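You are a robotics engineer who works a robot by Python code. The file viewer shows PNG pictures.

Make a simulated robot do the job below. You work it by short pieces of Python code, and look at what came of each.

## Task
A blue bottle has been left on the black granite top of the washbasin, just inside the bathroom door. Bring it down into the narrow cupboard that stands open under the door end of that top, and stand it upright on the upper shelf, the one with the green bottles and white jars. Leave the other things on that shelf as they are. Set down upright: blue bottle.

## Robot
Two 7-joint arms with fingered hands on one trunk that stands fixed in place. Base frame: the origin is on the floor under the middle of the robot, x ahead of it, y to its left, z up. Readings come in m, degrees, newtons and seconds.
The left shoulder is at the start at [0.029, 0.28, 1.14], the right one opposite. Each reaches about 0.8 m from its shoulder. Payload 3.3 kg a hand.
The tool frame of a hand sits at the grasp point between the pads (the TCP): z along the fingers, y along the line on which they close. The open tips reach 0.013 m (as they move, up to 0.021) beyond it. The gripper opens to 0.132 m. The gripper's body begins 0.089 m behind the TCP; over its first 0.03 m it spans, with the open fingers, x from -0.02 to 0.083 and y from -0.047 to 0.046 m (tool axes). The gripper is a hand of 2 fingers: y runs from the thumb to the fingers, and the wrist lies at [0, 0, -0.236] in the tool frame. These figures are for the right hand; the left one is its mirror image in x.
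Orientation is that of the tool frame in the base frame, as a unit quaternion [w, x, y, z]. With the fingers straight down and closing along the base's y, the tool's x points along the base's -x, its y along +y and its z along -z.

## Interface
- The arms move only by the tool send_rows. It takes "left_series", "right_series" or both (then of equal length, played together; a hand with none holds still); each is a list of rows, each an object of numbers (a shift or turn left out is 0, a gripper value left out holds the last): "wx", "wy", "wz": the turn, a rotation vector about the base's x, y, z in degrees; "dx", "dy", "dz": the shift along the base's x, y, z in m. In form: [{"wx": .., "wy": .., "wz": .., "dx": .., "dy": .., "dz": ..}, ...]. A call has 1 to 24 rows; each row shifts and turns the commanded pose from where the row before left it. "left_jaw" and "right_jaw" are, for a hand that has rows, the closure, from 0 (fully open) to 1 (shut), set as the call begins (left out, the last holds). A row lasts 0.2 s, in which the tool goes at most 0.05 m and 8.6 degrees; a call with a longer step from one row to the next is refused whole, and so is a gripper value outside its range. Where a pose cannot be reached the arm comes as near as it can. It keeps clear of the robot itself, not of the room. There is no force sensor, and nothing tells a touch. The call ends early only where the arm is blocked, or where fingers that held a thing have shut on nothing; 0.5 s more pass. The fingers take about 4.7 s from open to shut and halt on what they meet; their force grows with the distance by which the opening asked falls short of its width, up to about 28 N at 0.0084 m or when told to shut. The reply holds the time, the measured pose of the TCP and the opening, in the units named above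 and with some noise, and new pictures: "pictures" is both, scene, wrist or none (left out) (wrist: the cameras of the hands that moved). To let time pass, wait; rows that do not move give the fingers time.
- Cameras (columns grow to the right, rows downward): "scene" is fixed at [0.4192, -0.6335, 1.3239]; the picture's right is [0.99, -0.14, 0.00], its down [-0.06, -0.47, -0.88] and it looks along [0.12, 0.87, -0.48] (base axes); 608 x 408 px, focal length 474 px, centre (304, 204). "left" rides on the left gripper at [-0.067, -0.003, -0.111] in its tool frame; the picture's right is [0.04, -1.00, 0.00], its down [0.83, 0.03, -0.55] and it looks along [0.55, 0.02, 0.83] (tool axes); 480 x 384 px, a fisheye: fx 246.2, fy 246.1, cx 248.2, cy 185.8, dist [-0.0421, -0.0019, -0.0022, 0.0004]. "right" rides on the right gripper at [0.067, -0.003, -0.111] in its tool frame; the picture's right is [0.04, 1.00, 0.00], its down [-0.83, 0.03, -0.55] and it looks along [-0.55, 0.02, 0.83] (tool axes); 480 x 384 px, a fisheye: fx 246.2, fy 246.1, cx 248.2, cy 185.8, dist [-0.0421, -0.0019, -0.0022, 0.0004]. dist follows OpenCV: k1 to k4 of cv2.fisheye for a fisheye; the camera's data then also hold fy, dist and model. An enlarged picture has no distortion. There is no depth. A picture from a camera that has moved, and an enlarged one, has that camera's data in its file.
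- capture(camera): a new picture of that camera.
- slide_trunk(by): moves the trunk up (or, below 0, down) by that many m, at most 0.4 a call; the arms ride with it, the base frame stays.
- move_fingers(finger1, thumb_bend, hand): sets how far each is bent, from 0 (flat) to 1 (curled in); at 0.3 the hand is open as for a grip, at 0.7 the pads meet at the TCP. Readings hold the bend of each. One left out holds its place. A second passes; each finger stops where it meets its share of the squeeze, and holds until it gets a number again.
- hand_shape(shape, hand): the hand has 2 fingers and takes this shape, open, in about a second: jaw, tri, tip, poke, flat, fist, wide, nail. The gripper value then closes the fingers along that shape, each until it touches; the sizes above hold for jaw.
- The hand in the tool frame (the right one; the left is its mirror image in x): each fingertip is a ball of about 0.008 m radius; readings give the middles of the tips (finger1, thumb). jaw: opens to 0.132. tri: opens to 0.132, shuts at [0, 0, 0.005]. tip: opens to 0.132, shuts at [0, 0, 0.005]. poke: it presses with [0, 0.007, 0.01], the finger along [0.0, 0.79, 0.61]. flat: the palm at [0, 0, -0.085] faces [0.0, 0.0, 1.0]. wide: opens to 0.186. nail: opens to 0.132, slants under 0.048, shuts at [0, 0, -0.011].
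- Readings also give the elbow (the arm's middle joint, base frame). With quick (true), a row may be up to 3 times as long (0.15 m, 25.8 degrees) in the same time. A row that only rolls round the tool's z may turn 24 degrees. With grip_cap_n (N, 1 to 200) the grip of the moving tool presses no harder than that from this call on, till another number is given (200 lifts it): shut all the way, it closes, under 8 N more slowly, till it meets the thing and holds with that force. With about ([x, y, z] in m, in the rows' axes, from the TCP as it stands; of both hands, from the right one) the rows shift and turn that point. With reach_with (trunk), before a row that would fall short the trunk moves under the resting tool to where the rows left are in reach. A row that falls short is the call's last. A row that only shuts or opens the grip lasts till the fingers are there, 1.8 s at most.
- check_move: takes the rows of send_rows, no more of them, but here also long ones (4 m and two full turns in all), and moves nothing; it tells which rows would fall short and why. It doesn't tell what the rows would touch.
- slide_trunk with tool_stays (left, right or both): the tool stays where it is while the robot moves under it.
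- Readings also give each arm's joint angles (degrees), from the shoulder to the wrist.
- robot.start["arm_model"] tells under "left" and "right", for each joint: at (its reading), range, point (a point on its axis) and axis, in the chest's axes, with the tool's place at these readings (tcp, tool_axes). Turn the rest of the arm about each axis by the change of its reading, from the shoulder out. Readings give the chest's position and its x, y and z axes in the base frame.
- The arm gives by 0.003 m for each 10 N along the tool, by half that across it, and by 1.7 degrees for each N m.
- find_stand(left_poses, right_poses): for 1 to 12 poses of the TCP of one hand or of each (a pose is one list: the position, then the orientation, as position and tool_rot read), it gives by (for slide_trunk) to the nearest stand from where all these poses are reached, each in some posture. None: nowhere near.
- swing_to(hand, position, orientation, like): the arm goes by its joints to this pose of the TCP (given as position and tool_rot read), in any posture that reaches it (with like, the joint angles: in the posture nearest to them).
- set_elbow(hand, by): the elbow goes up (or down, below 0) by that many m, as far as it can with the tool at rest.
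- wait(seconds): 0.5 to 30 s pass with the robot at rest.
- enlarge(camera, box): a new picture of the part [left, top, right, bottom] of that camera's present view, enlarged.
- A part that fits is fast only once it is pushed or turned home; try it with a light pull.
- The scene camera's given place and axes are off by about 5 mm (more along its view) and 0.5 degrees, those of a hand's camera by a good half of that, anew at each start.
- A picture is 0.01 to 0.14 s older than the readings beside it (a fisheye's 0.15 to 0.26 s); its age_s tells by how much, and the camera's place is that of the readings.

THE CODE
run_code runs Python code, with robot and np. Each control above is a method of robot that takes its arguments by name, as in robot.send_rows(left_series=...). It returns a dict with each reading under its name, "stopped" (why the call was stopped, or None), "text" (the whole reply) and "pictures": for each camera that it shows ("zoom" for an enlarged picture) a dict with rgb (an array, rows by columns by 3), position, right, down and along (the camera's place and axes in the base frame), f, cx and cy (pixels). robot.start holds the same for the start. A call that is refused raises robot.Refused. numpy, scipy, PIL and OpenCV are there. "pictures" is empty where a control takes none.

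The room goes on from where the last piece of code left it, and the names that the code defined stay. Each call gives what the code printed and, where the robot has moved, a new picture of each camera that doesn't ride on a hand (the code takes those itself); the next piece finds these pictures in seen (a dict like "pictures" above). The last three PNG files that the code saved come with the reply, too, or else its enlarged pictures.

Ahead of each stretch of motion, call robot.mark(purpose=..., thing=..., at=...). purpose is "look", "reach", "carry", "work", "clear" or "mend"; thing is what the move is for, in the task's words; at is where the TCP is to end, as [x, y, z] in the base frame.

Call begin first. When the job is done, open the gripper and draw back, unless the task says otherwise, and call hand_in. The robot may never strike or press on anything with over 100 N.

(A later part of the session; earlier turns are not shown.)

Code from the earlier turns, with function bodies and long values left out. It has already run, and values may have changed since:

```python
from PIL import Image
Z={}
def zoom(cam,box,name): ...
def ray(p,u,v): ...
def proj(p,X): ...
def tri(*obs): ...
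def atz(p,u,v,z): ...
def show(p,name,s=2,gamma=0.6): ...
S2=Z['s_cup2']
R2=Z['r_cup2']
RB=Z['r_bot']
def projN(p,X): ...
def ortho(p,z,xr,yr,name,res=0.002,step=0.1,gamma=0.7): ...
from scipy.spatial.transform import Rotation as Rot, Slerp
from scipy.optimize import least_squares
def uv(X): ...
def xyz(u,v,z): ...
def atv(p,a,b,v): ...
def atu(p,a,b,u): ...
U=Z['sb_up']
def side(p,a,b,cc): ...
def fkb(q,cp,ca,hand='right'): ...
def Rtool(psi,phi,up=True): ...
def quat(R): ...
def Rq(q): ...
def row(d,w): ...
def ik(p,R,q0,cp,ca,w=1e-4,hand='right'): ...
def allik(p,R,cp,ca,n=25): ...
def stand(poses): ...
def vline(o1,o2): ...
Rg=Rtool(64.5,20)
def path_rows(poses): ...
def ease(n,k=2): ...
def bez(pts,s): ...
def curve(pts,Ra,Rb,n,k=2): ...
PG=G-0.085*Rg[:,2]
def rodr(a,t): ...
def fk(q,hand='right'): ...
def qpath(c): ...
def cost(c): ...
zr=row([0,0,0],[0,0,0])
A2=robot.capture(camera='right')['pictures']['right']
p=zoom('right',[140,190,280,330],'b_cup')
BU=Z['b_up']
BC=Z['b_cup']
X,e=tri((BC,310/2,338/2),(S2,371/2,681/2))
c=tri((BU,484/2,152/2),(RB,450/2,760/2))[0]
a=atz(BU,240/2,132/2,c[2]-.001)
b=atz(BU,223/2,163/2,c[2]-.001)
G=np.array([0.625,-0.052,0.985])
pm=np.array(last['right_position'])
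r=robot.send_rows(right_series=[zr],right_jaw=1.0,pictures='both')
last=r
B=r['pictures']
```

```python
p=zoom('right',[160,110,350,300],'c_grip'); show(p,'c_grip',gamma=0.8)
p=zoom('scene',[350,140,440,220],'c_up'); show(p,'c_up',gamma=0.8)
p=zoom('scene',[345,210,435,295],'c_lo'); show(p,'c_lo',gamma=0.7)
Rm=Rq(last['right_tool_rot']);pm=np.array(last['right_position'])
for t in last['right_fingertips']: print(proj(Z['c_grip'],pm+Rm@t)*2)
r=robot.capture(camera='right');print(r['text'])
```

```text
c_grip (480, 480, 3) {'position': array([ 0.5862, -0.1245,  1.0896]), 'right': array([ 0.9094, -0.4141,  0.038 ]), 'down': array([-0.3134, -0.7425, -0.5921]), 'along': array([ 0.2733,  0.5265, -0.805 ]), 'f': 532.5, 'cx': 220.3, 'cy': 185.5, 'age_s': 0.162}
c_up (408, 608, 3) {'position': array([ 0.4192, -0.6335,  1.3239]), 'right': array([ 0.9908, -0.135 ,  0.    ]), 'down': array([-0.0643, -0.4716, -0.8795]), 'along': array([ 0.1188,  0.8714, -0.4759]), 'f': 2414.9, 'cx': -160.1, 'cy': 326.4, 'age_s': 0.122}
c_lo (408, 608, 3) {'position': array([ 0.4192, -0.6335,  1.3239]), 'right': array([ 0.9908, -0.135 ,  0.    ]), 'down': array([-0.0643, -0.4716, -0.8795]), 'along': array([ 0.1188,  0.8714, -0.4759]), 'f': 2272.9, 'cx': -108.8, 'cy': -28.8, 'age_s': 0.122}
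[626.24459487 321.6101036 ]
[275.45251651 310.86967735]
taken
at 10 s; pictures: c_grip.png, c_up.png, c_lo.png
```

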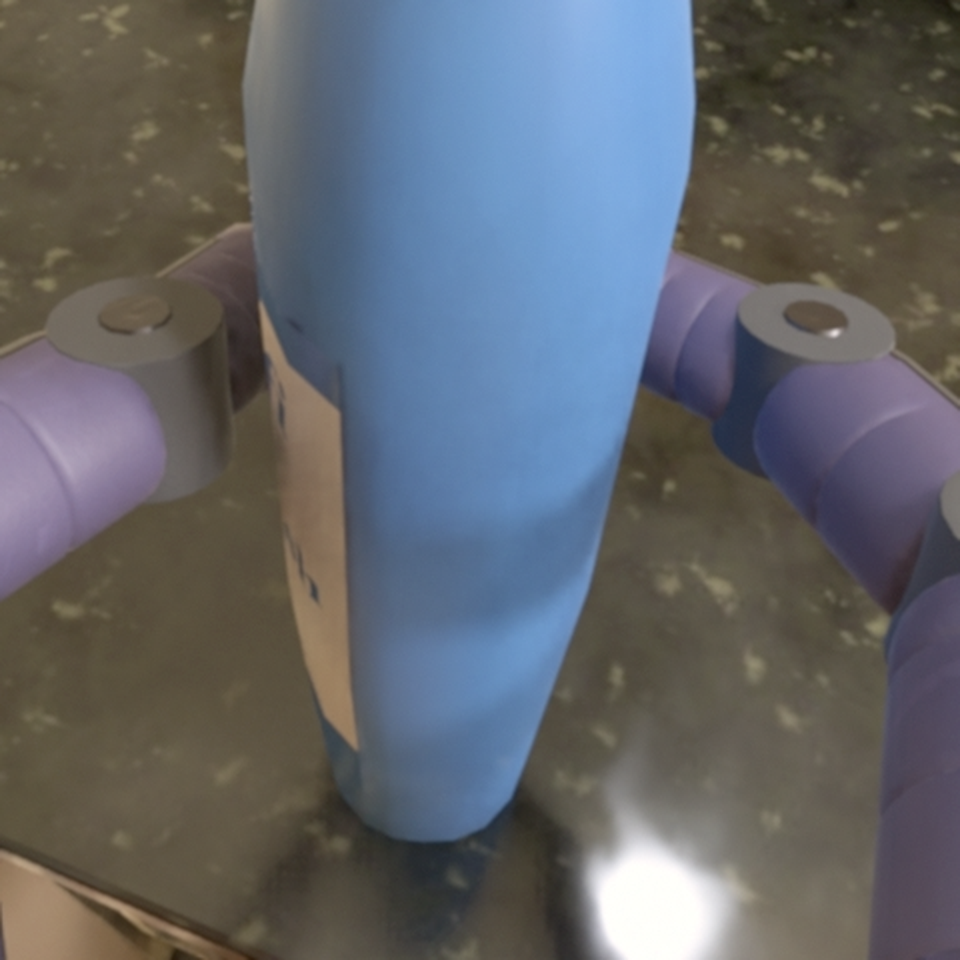

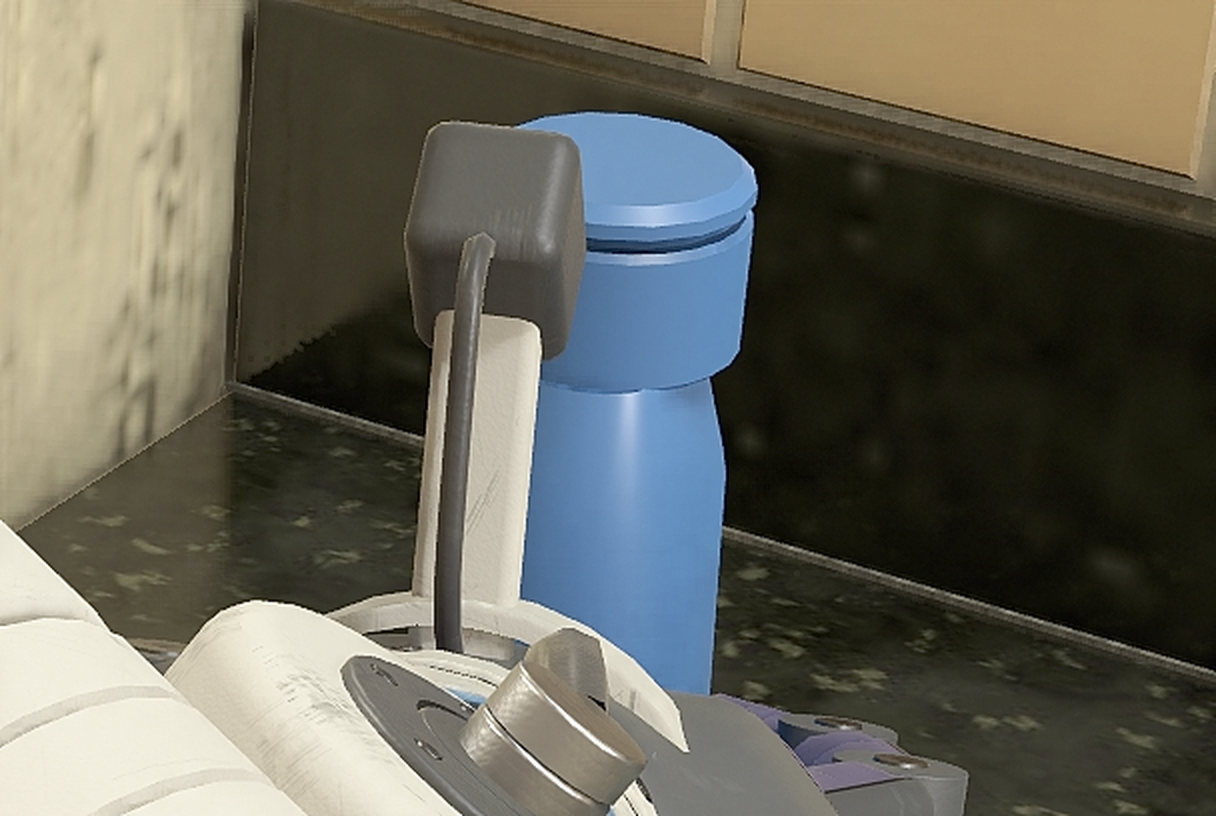

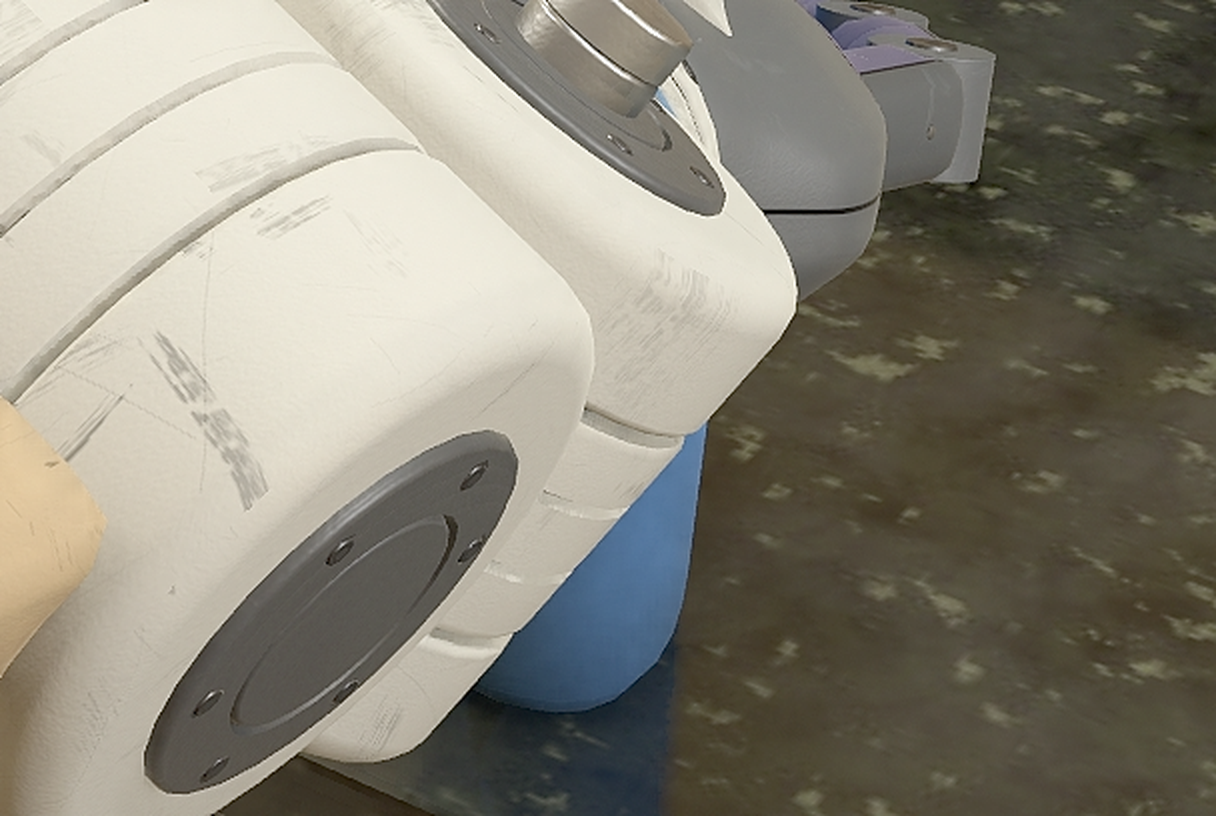

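```python
Gm=np.array(last['right_position']);C0=robot.capture(camera='right')['pictures']['right']
Rp=Rtool(60,20)
OUT=xyz(0.275,-0.41,0.995);PL=xyz(0.46,-0.365,0.616)
L1=Gm+[-0.003,-0.003,0.025]
rows1=path_rows(curve([Gm,Gm+[0,0,0.015],L1],Rg,Rg,3,1))
rows2=path_rows(curve([L1,L1+[-0.03,-0.012,0.01],OUT+[0.01,0.005,0.025],OUT],Rg,Rp,8,2))
print(robot.check_move(right_series=rows1+rows2)['text'])
robot.mark(purpose='carry',thing='blue bottle',at=[float(a) for a in PL])
r=robot.send_rows(right_series=rows1,pictures='both');print(r['text']);last=r
C1=robot.capture(camera='right')['pictures']['right']
Image.fromarray(np.hstack([C0['rgb'],C1['rgb']])).resize((1440,576),Image.LANCZOS).save('cmp.png')
p=zoom('right',[160,110,350,300],'d_grip'); show(p,'d_grip',gamma=0.8)
```

```text
every row is in reach
right fingertips at the last pose, as now bent (base frame): [[0.507, -0.102, 0.994], [0.468, -0.08, 0.994]]
t: 10.6
left_position: [0.2898, 0.2994, 1.127]
left_tool_rot: [-0.001, -0.001, 1.0, -0.001]
left_finger_gap: 0.1321
left_shape: jaw
left_bend: [0.3, 0.3]
left_fingertips: [[0.0, 0.074, 0.0057], [0.0001, -0.0755, 0.0046]]
left_joint angles: [170.7, 32.1, -130.9, 111.5, -82.7, 60.0, -121.2]
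left_elbow: [0.0984, 0.4165, 1.3898]
right_position: [0.6211, -0.0569, 1.013]
right_tool_rot: [-0.306, 0.693, 0.438, 0.483]
right_finger_gap: 0.0292
right_shape: jaw
right_bend: [0.61, 0.62]
right_fingertips: [[0.0, 0.0235, 0.005], [0.0003, -0.021, 0.0041]]
right_joint angles: [80.9, 25.8, -64.9, 62.5, -42.5, 18.2, 151.6]
right_elbow: [0.2997, -0.3834, 1.099]
right joints allow a turn about the tool's z of: [100.0, -360.0]
trunk travel left (down, up): [-0.422, 0.339]
chest position: [0.0149, -0.0003, 1.1402]
chest axes: [[0.9989, 0.0, -0.0474], [0.0, 1.0, -0.0001], [0.0474, 0.0001, 0.9989]]
d_grip (480, 480, 3) {'position': array([ 0.584 , -0.1277,  1.114 ]), 'right': array([ 0.9093, -0.4145,  0.037 ]), 'down': array([-0.3149, -0.7434, -0.5901]), 'along': array([ 0.2721,  0.525 , -0.8065]), 'f': 532.5, 'cx': 220.3, 'cy': 185.5, 'age_s': 0.171}
at 11 s; pictures: scene, cmp.png, d_grip.png
```

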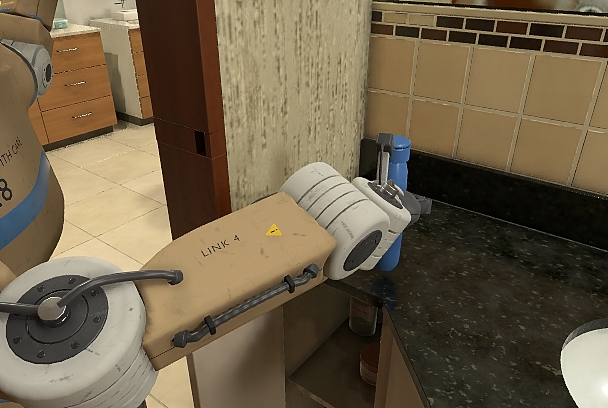

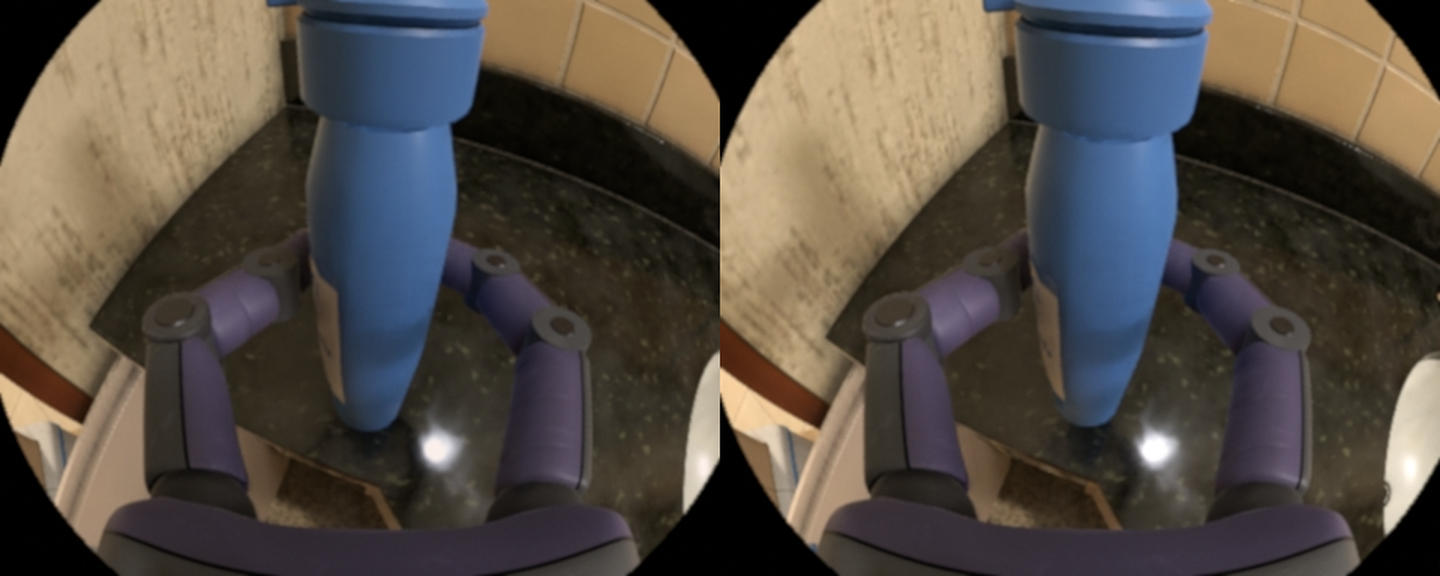

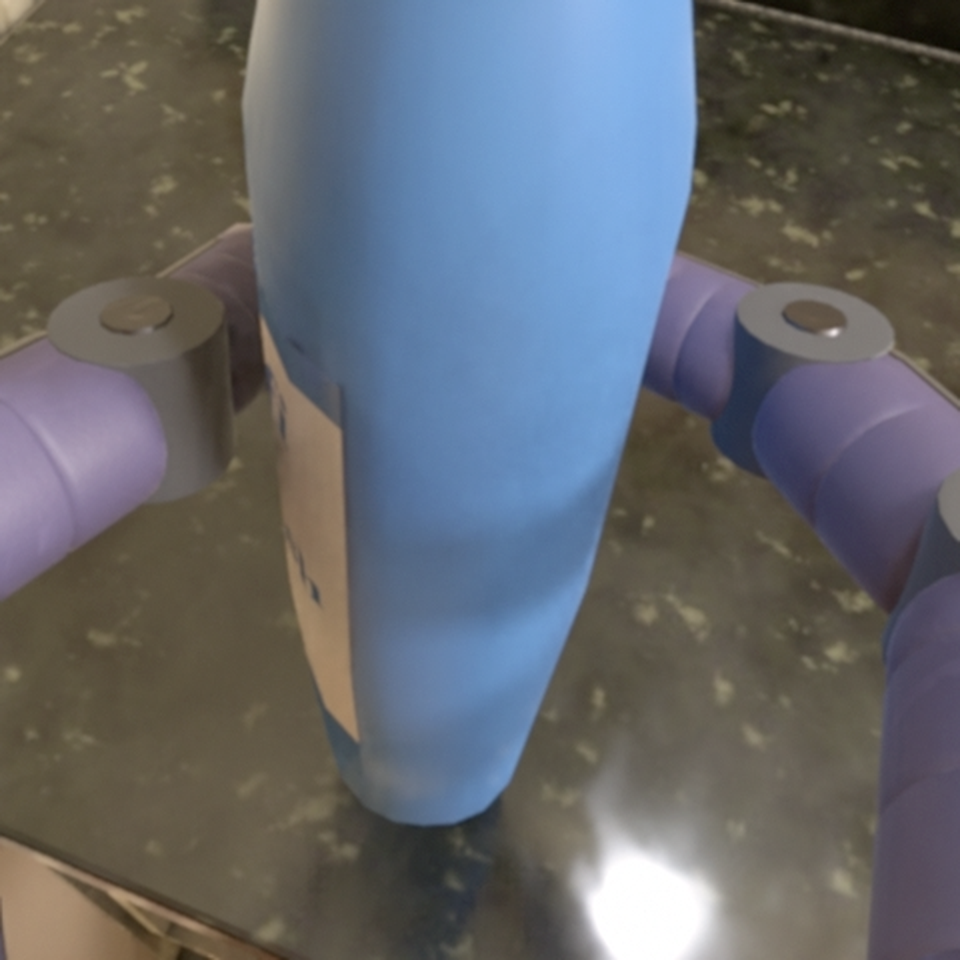

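```python
r=robot.send_rows(right_series=rows2,pictures='both');print(r['text']);last=r
print(uv(r['right_position']),uv(r['right_elbow']))
C2=robot.capture(camera='right')['pictures']['right'];show(C2,'e_r',gamma=0.7)
p=zoom('right',[160,110,350,300],'e_grip'); show(p,'e_grip',gamma=0.8)
```

```text
t: 13.2
left_position: [0.2899, 0.2989, 1.1273]
left_tool_rot: [-0.001, -0.001, 1.0, 0.0]
left_finger_gap: 0.1321
left_shape: jaw
left_bend: [0.3, 0.3]
left_fingertips: [[0.0, 0.074, 0.0057], [0.0001, -0.0755, 0.0046]]
left_joint angles: [170.5, 32.1, -131.0, 111.4, -82.6, 59.9, -121.3]
left_elbow: [0.1022, 0.4175, 1.3914]
right_position: [0.483, -0.0901, 0.9955]
right_tool_rot: [-0.286, 0.711, 0.409, 0.496]
right_finger_gap: 0.0292
right_shape: jaw
right_bend: [0.61, 0.62]
right_fingertips: [[0.0, 0.0235, 0.005], [0.0003, -0.021, 0.0041]]
right_joint angles: [62.1, 50.5, -55.5, 115.1, -36.6, -5.3, 168.2]
right_elbow: [0.2124, -0.4925, 1.0519]
right joints allow a turn about the tool's z of: [0.0, -350.0]
trunk travel left (down, up): [-0.422, 0.339]
chest position: [0.0133, -0.0007, 1.1389]
chest axes: [[0.9989, 0.0, -0.0465], [0.0, 1.0, 0.0003], [0.0465, -0.0003, 0.9989]]
[ 0.2778 -0.4052  0.9955] [-0.1981 -0.4984  1.0519]
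e_grip (480, 480, 3) {'position': array([ 0.4404, -0.1607,  1.0978]), 'right': array([ 0.8709, -0.4902,  0.0365]), 'down': array([-0.3762, -0.7124, -0.5925]), 'along': array([ 0.3164,  0.5023, -0.8047]), 'f': 532.5, 'cx': 220.3, 'cy': 185.5, 'age_s': 0.177}
at 13 s; pictures: scene, e_r.png, e_grip.png
```

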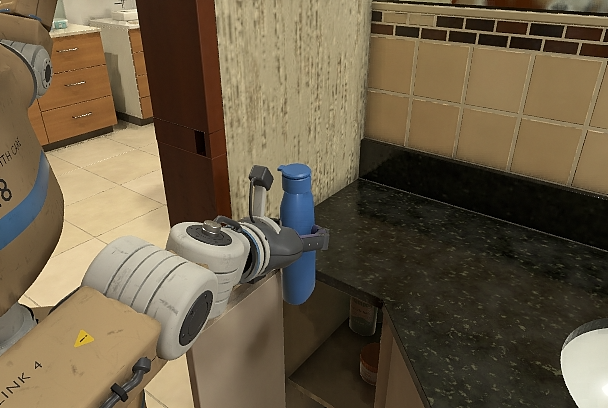

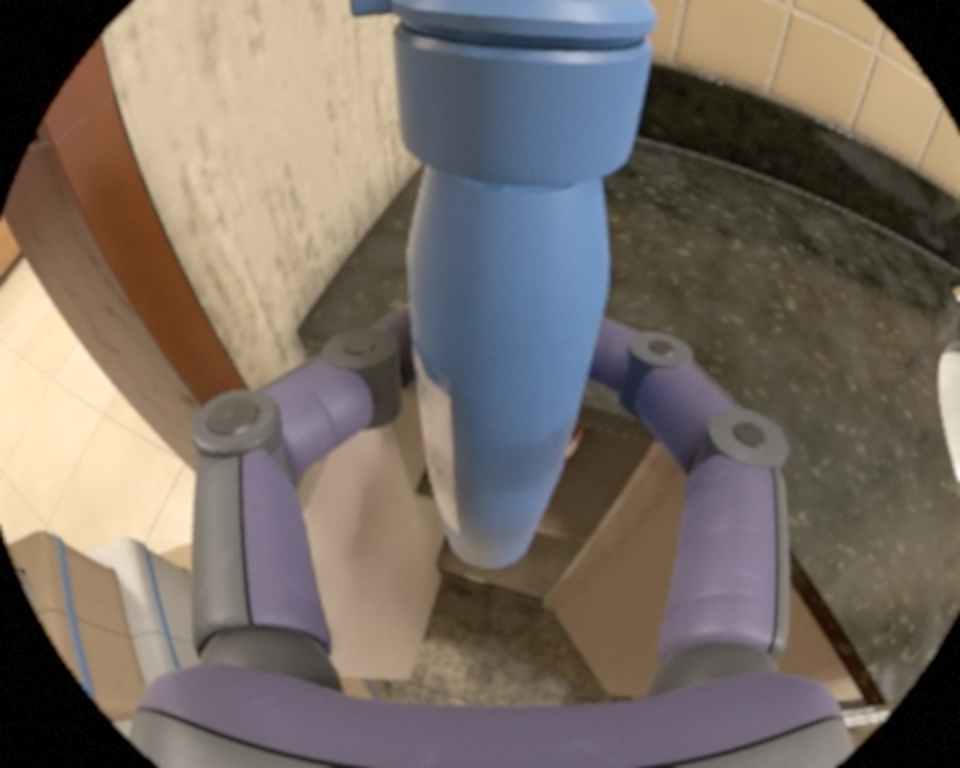

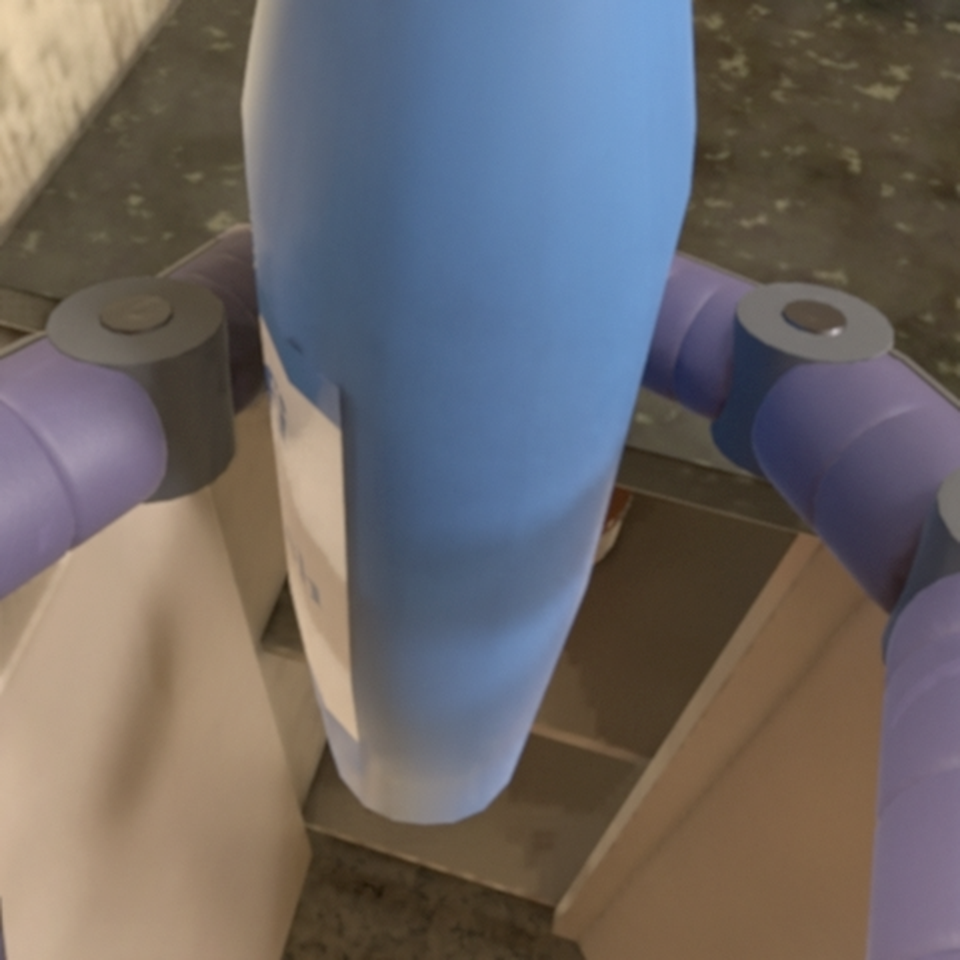

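```python
r=robot.slide_trunk(by=-0.30);print(r['text']);last=r
print(uv(r['right_position']),uv(r['right_elbow']))
C3=robot.capture(camera='right')['pictures']['right'];show(C3,'f_r',gamma=0.6)
p=zoom('right',[160,110,350,300],'f_grip'); show(p,'f_grip',gamma=0.6)
p=zoom('scene',[200,230,420,408],'f_s'); show(p,'f_s',gamma=0.6)
```

```text
t: 17.2
left_position: [0.327, 0.2999, 0.7647]
left_tool_rot: [-0.113, 0.0, 0.994, 0.0]
left_finger_gap: 0.1321
left_shape: jaw
left_bend: [0.3, 0.3]
left_fingertips: [[0.0, 0.074, 0.0057], [0.0001, -0.0755, 0.0046]]
left_joint angles: [170.4, 32.7, -129.8, 111.5, -83.8, 59.4, -121.4]
left_elbow: [0.2008, 0.4224, 1.0597]
right_position: [0.4853, -0.0944, 0.6967]
right_tool_rot: [-0.287, 0.711, 0.409, 0.495]
right_finger_gap: 0.0292
right_shape: jaw
right_bend: [0.61, 0.62]
right_fingertips: [[0.0, 0.0235, 0.005], [0.0003, -0.021, 0.0041]]
right_joint angles: [58.7, 45.8, -30.0, 126.5, -53.8, -11.5, 170.8]
right_elbow: [0.2374, -0.4791, 0.697]
trunk travel left (down, up): [-0.122, 0.639]
chest position: [0.0614, -0.0001, 0.8391]
chest axes: [[0.9613, 0.0, -0.2757], [0.0, 1.0, 0.0002], [0.2757, -0.0002, 0.9613]]
the left hand was carried 0.037 m aside
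[ 0.2764 -0.4099  0.6967] [-0.1709 -0.5066  0.697 ]
f_grip (480, 480, 3) {'position': array([ 0.4413, -0.1629,  0.7968]), 'right': array([ 0.8724, -0.4875,  0.0357]), 'down': array([-0.3758, -0.7156, -0.5889]), 'along': array([ 0.3126,  0.5003, -0.8075]), 'f': 532.5, 'cx': 220.3, 'cy': 185.5, 'age_s': 0.16}
f_s (408, 608, 3) {'position': array([ 0.4192, -0.6335,  1.3239]), 'right': array([ 0.9908, -0.135 ,  0.    ]), 'down': array([-0.0643, -0.4716, -0.8795]), 'along': array([ 0.1188,  0.8714, -0.4759]), 'f': 1085.4, 'cx': 290.2, 'cy': -59.6, 'age_s': 0.088}
at 17 s; pictures: scene, f_r.png, f_grip.png, f_s.png
```

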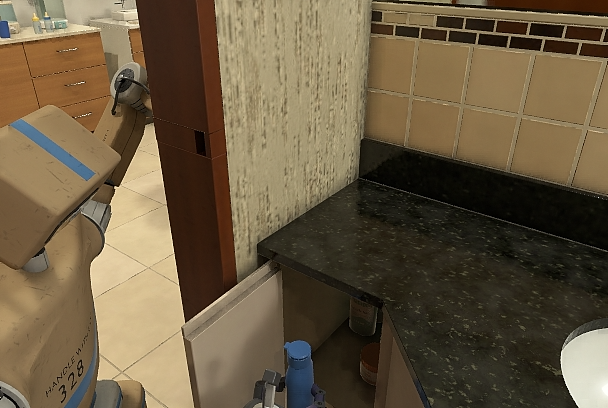

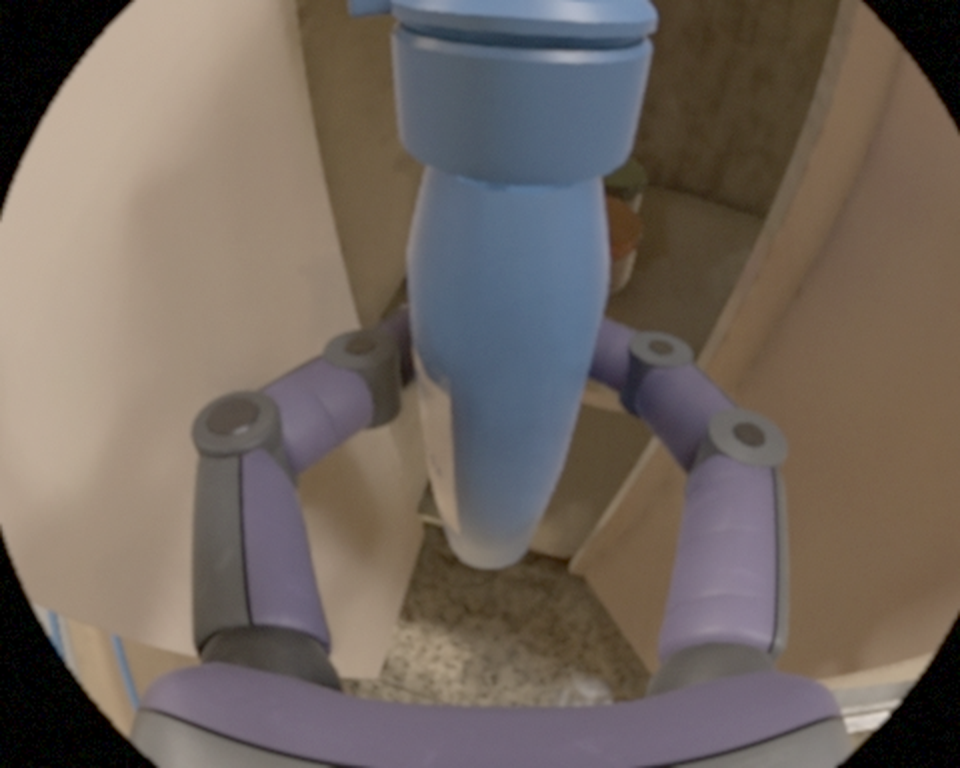

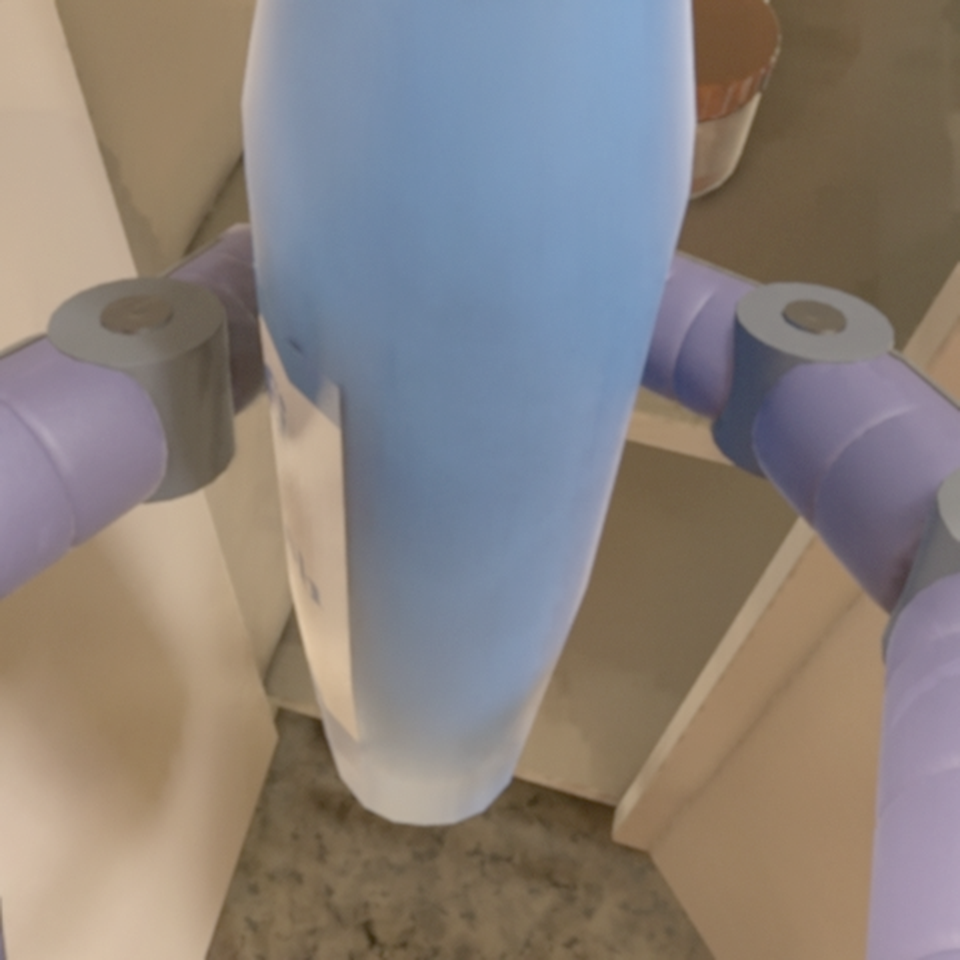

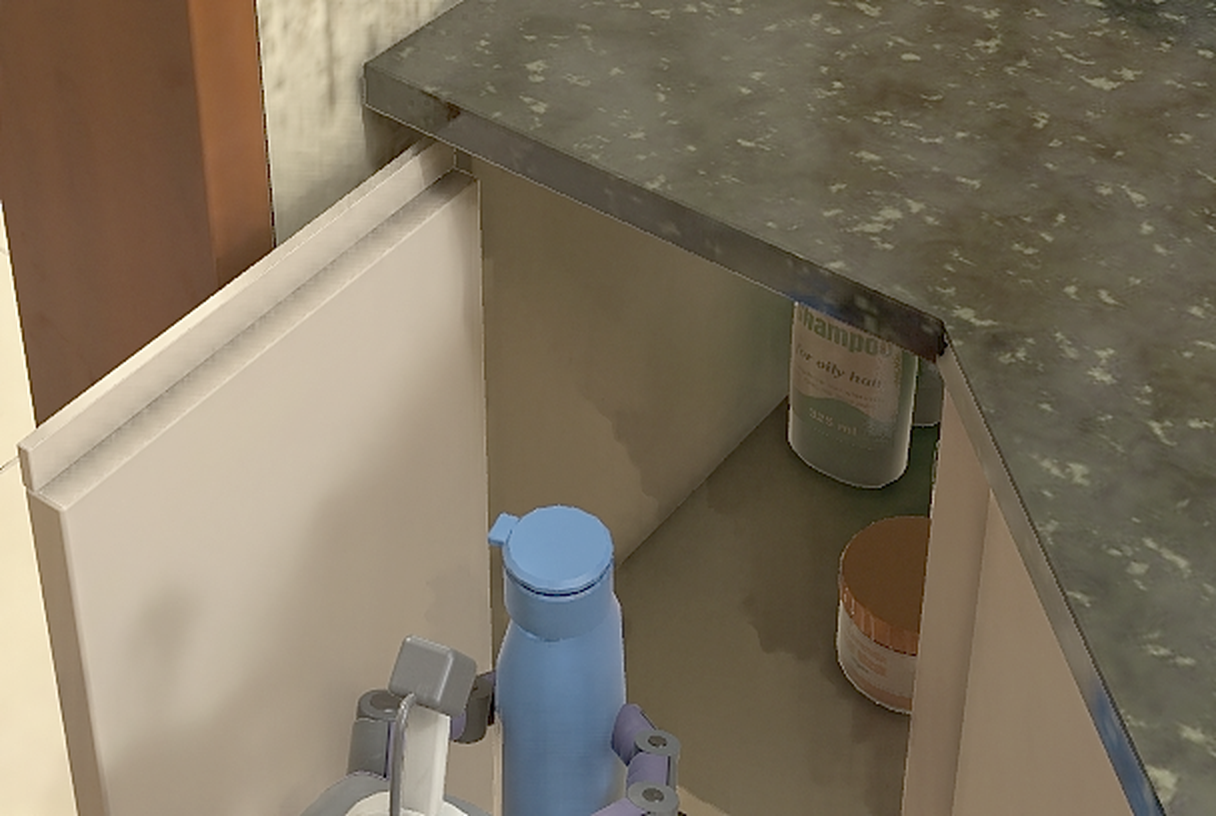

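```python
Lc=robot.capture(camera='left')['pictures']['left'];show(Lc,'f_l',gamma=0.8)
cp=np.array(last['chest position']);ca=last['chest axes']
p_,R_,pts=fkb(last['left_joint angles'],cp,ca,'left');print([uv(a) for a in pts[3:]],uv(Lc['position']))
CG=Z['c_grip'];FG=Z['f_grip'];EG=Z['e_grip']
pts0=[atz(CG,341/2,411/2,1.0135),atz(CG,358/2,751/2,0.926),atz(CG,437/2,842/2,0.872)];print(pts0)
o,d=ray(C0,522/2,175/2);h=np.array([np.cos(np.radians(64.5)),np.sin(np.radians(64.5)),0]);capp=o+d*((np.array([.6245,-.053,0])@h-0.0185-o@h)/(d@h));print(capp)
obs=np.array([(341,429),(357,740),(428,826)])/2
def f(x):
    Rr=Rot.from_rotvec(Rg[:,1]*x[0]+h*x[3]).as_matrix();T=lambda P_:Rr@(P_-Gm)+Gm+h*x[1]+[0,0,x[2]]
    return np.r_[np.ravel([proj(CG,T(P_))-ob for P_,ob in zip(pts0,obs)]),proj(C0,T(capp))-[523/2,189/2]]
s=least_squares(f,np.zeros(4));print(np.degrees(s.x[[0,3]]),s.x[1:3],s.fun.round(1))
for z in (0.49,0.495,0.5,0.505,0.51):
    print(z,'F',uv(atz(FG,636/2,412/2,z)),uv(atz(FG,712/2,428/2,z)),'E',uv(atz(EG,540/2,724/2,z)),uv(atz(EG,262/2,642/2,z)),'BC',uv(atz(BC,733/2,510/2,z))[0],'R2',uv(atz(R2,113/2,590/2,z))[0],'S',uv(atz(S2,371/2,681/2,z))[0],'jar',uv(atz(FG,692/2,198/2,z)),uv(atz(FG,735/2,170/2,z)))
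```

```text
[array([0.4395, 0.1516, 1.0602]), array([ 0.4251, -0.0473,  1.0444]), array([ 0.4778, -0.0551,  0.9978]), array([ 0.4693, -0.0465,  0.9442])] [ 0.5059 -0.0853  0.8577]
[array([ 0.6024, -0.0753,  1.0135]), array([ 0.6008, -0.0774,  0.926 ]), array([ 0.613 , -0.0838,  0.872 ])]
[ 0.61671532 -0.06978358  1.05283907]
[1.75245191 0.45791334] [ 2.32193954e-06 -6.27845359e-04] [ 1.4 -0.2 -0.6  0.9  2.  -0.7  1.2  0.2]
0.49 F [ 0.4185 -0.447   0.49  ] [ 0.4197 -0.4735  0.49  ] E [ 0.4103 -0.4477  0.49  ] [ 0.4114 -0.2782  0.49  ] BC 0.407 R2 0.4101 S 0.4117 jar [ 0.5303 -0.4513  0.49  ] [ 0.5525 -0.4665  0.49  ]
0.495 F [ 0.4149 -0.4466  0.495 ] [ 0.4161 -0.4728  0.495 ] E [ 0.4086 -0.4475  0.495 ] [ 0.4096 -0.2794  0.495 ] BC 0.4058 R2 0.4082 S 0.4084 jar [ 0.5249 -0.4509  0.495 ] [ 0.5467 -0.4658  0.495 ]
0.5 F [ 0.4113 -0.4463  0.5   ] [ 0.4125 -0.472   0.5   ] E [ 0.4069 -0.4473  0.5   ] [ 0.4079 -0.2806  0.5   ] BC 0.4045 R2 0.4064 S 0.405 jar [ 0.5194 -0.4506  0.5   ] [ 0.5409 -0.4652  0.5   ]
0.505 F [ 0.4076 -0.446   0.505 ] [ 0.4088 -0.4712  0.505 ] E [ 0.4051 -0.4471  0.505 ] [ 0.4061 -0.2818  0.505 ] BC 0.4033 R2 0.4047 S 0.4016 jar [ 0.5139 -0.4501  0.505 ] [ 0.5351 -0.4645  0.505 ]
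0.51 F [ 0.4041 -0.4457  0.51  ] [ 0.4052 -0.4705  0.51  ] E [ 0.4033 -0.4469  0.51  ] [ 0.4043 -0.283   0.51  ] BC 0.4021 R2 0.4029 S 0.3982 jar [ 0.5086 -0.4497  0.51  ] [ 0.5293 -0.4639  0.51  ]
at 17 s; pictures: f_l.png
```

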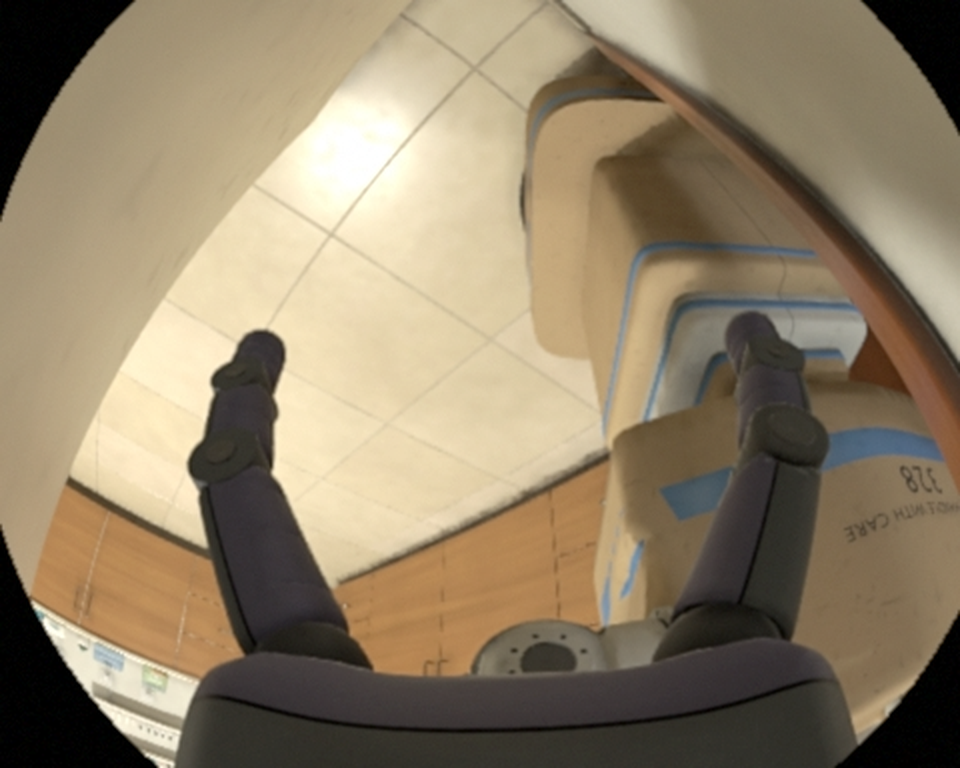

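```python
h60=np.array([.5,np.sqrt(.75),0])
Rp2=Rot.from_rotvec(-h60*np.radians(0.4)).as_matrix()@Rtool(60,21.7)
pm=np.array(last['right_position'])
HOV=xyz(0.463,-0.366,0.641)
poses=curve([pm,xyz(0.31,-0.403,0.655),xyz(0.40,-0.382,0.648),HOV],Rp,Rp2,10,2)
rows3=path_rows(poses)
print(robot.check_move(right_series=rows3+[row([0,0,-0.025],[0,0,0])])['text'])
q=np.array(last['right_joint angles'])
for p,R in poses[1:]:
    q,e=ik(p,R,q,cp,ca,w=1e-3);pts=fkb(q,cp,ca)[2];print(q.round(),round(e,4),[uv(a) for a in pts[3:6]])
```

```text
every row is in reach
right fingertips at the last pose, as now bent (base frame): [[0.608, 0.061, 0.613], [0.569, 0.082, 0.613]]
[ 58.  45. -31. 125. -53. -12. 168.] 0.0 [array([-0.1648, -0.5069,  0.6906]), array([ 0.0064, -0.4973,  0.7938]), array([ 0.0664, -0.4665,  0.7727])]
[ 58.  42. -32. 122. -52. -13. 166.] 0.0 [array([-0.1554, -0.5037,  0.6842]), array([ 0.0176, -0.4964,  0.7844]), array([ 0.0772, -0.4641,  0.7642])]
[ 59.  39. -35. 119. -52. -15. 163.] 0.0 [array([-0.1374, -0.4988,  0.6761]), array([ 0.0379, -0.494 ,  0.7724]), array([ 0.0969, -0.4596,  0.7538])]
[ 60.  34. -37. 114. -51. -17. 160.] 0.0 [array([-0.1159, -0.4934,  0.6703]), array([ 0.0615, -0.4905,  0.7628]), array([ 0.1199, -0.4543,  0.7459])]
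[ 61.  30. -40. 109. -49. -19. 156.] 0.0 [array([-0.0924, -0.4871,  0.6671]), array([ 0.0873, -0.4858,  0.7551]), array([ 0.1452, -0.4483,  0.7399])]
[ 63.  25. -42. 104. -48. -20. 153.] 0.0 [array([-0.0681, -0.4799,  0.6665]), array([ 0.1141, -0.4802,  0.7493]), array([ 0.172 , -0.4419,  0.7356])]
[ 65.  20. -44.  98. -46. -21. 151.] 0.0 [array([-0.0439, -0.4718,  0.6686]), array([ 0.1411, -0.4737,  0.745 ]), array([ 0.1991, -0.4353,  0.7325])]
[ 67.  16. -46.  91. -44. -21. 148.] 0.0 [array([-0.0206, -0.463 ,  0.673 ]), array([ 0.1672, -0.4666,  0.7419]), array([ 0.2257, -0.4287,  0.7302])]
[ 69.  13. -47.  87. -43. -21. 146.] 0.0 [array([-0.006 , -0.4568,  0.6769]), array([ 0.1836, -0.4617,  0.7404]), array([ 0.2426, -0.4244,  0.7289])]
[ 69.  12. -48.  84. -42. -21. 145.] 0.0 [array([ 0.0009, -0.4536,  0.6791]), array([ 0.1915, -0.4593,  0.7397]), array([ 0.2507, -0.4223,  0.7283])]
at 17 s; pictures: scene
```

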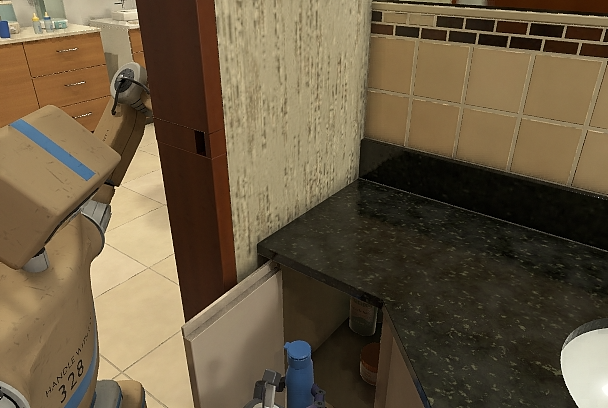

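```python
PL=xyz(0.463,-0.366,0.622)
robot.mark(purpose='carry',thing='blue bottle',at=[float(a) for a in PL])
r=robot.send_rows(right_series=rows3);print(r['text']);last=r
print(uv(r['right_position']),uv(r['right_elbow']))
C4=robot.capture(camera='right')['pictures']['right'];show(C4,'g_r',gamma=0.6)
p=zoom('right',[140,130,370,360],'g_grip'); show(p,'g_grip',gamma=0.6)
p=zoom('scene',[200,230,420,408],'g_s'); show(p,'g_s',gamma=0.6)
```

```text
t: 20.3
left_position: [0.3281, 0.2998, 0.763]
left_tool_rot: [-0.114, 0.0, 0.993, 0.0]
left_finger_gap: 0.1321
left_shape: jaw
left_bend: [0.3, 0.3]
left_fingertips: [[0.0, 0.074, 0.0057], [0.0001, -0.0755, 0.0046]]
left_joint angles: [170.2, 32.8, -129.7, 111.7, -83.7, 59.3, -121.2]
left_elbow: [0.2034, 0.4218, 1.0567]
right_position: [0.5865, 0.0681, 0.6417]
right_tool_rot: [-0.279, 0.715, 0.417, 0.486]
right_finger_gap: 0.0292
right_shape: jaw
right_bend: [0.61, 0.62]
right_fingertips: [[0.0, 0.0235, 0.005], [0.0003, -0.021, 0.0041]]
right_joint angles: [68.6, 11.6, -45.8, 85.4, -43.7, -21.5, 144.7]
right_elbow: [0.3186, -0.3189, 0.6771]
right joints allow a turn about the tool's z of: [60.0, -360.0]
trunk travel left (down, up): [-0.122, 0.639]
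chest position: [0.0607, 0.001, 0.8397]
chest axes: [[0.9612, -0.0002, -0.276], [0.0, 1.0, -0.0008], [0.276, 0.0008, 0.9612]]
[ 0.4629 -0.3666  0.6417] [-2.000e-04 -4.508e-01  6.771e-01]
g_grip (480, 480, 3) {'position': array([0.5441, 0.0026, 0.745 ]), 'right': array([ 0.8745, -0.4828,  0.045 ]), 'down': array([-0.3757, -0.7333, -0.5667]), 'along': array([ 0.3067,  0.4787, -0.8227]), 'f': 360.8, 'cx': 221.6, 'cy': 101.3, 'age_s': 0.178}
g_s (408, 608, 3) {'position': array([ 0.4192, -0.6335,  1.3239]), 'right': array([ 0.9908, -0.135 ,  0.    ]), 'down': array([-0.0643, -0.4716, -0.8795]), 'along': array([ 0.1188,  0.8714, -0.4759]), 'f': 1085.4, 'cx': 290.2, 'cy': -59.6, 'age_s': 0.072}
at 20 s; pictures: scene, g_r.png, g_grip.png, g_s.png
```

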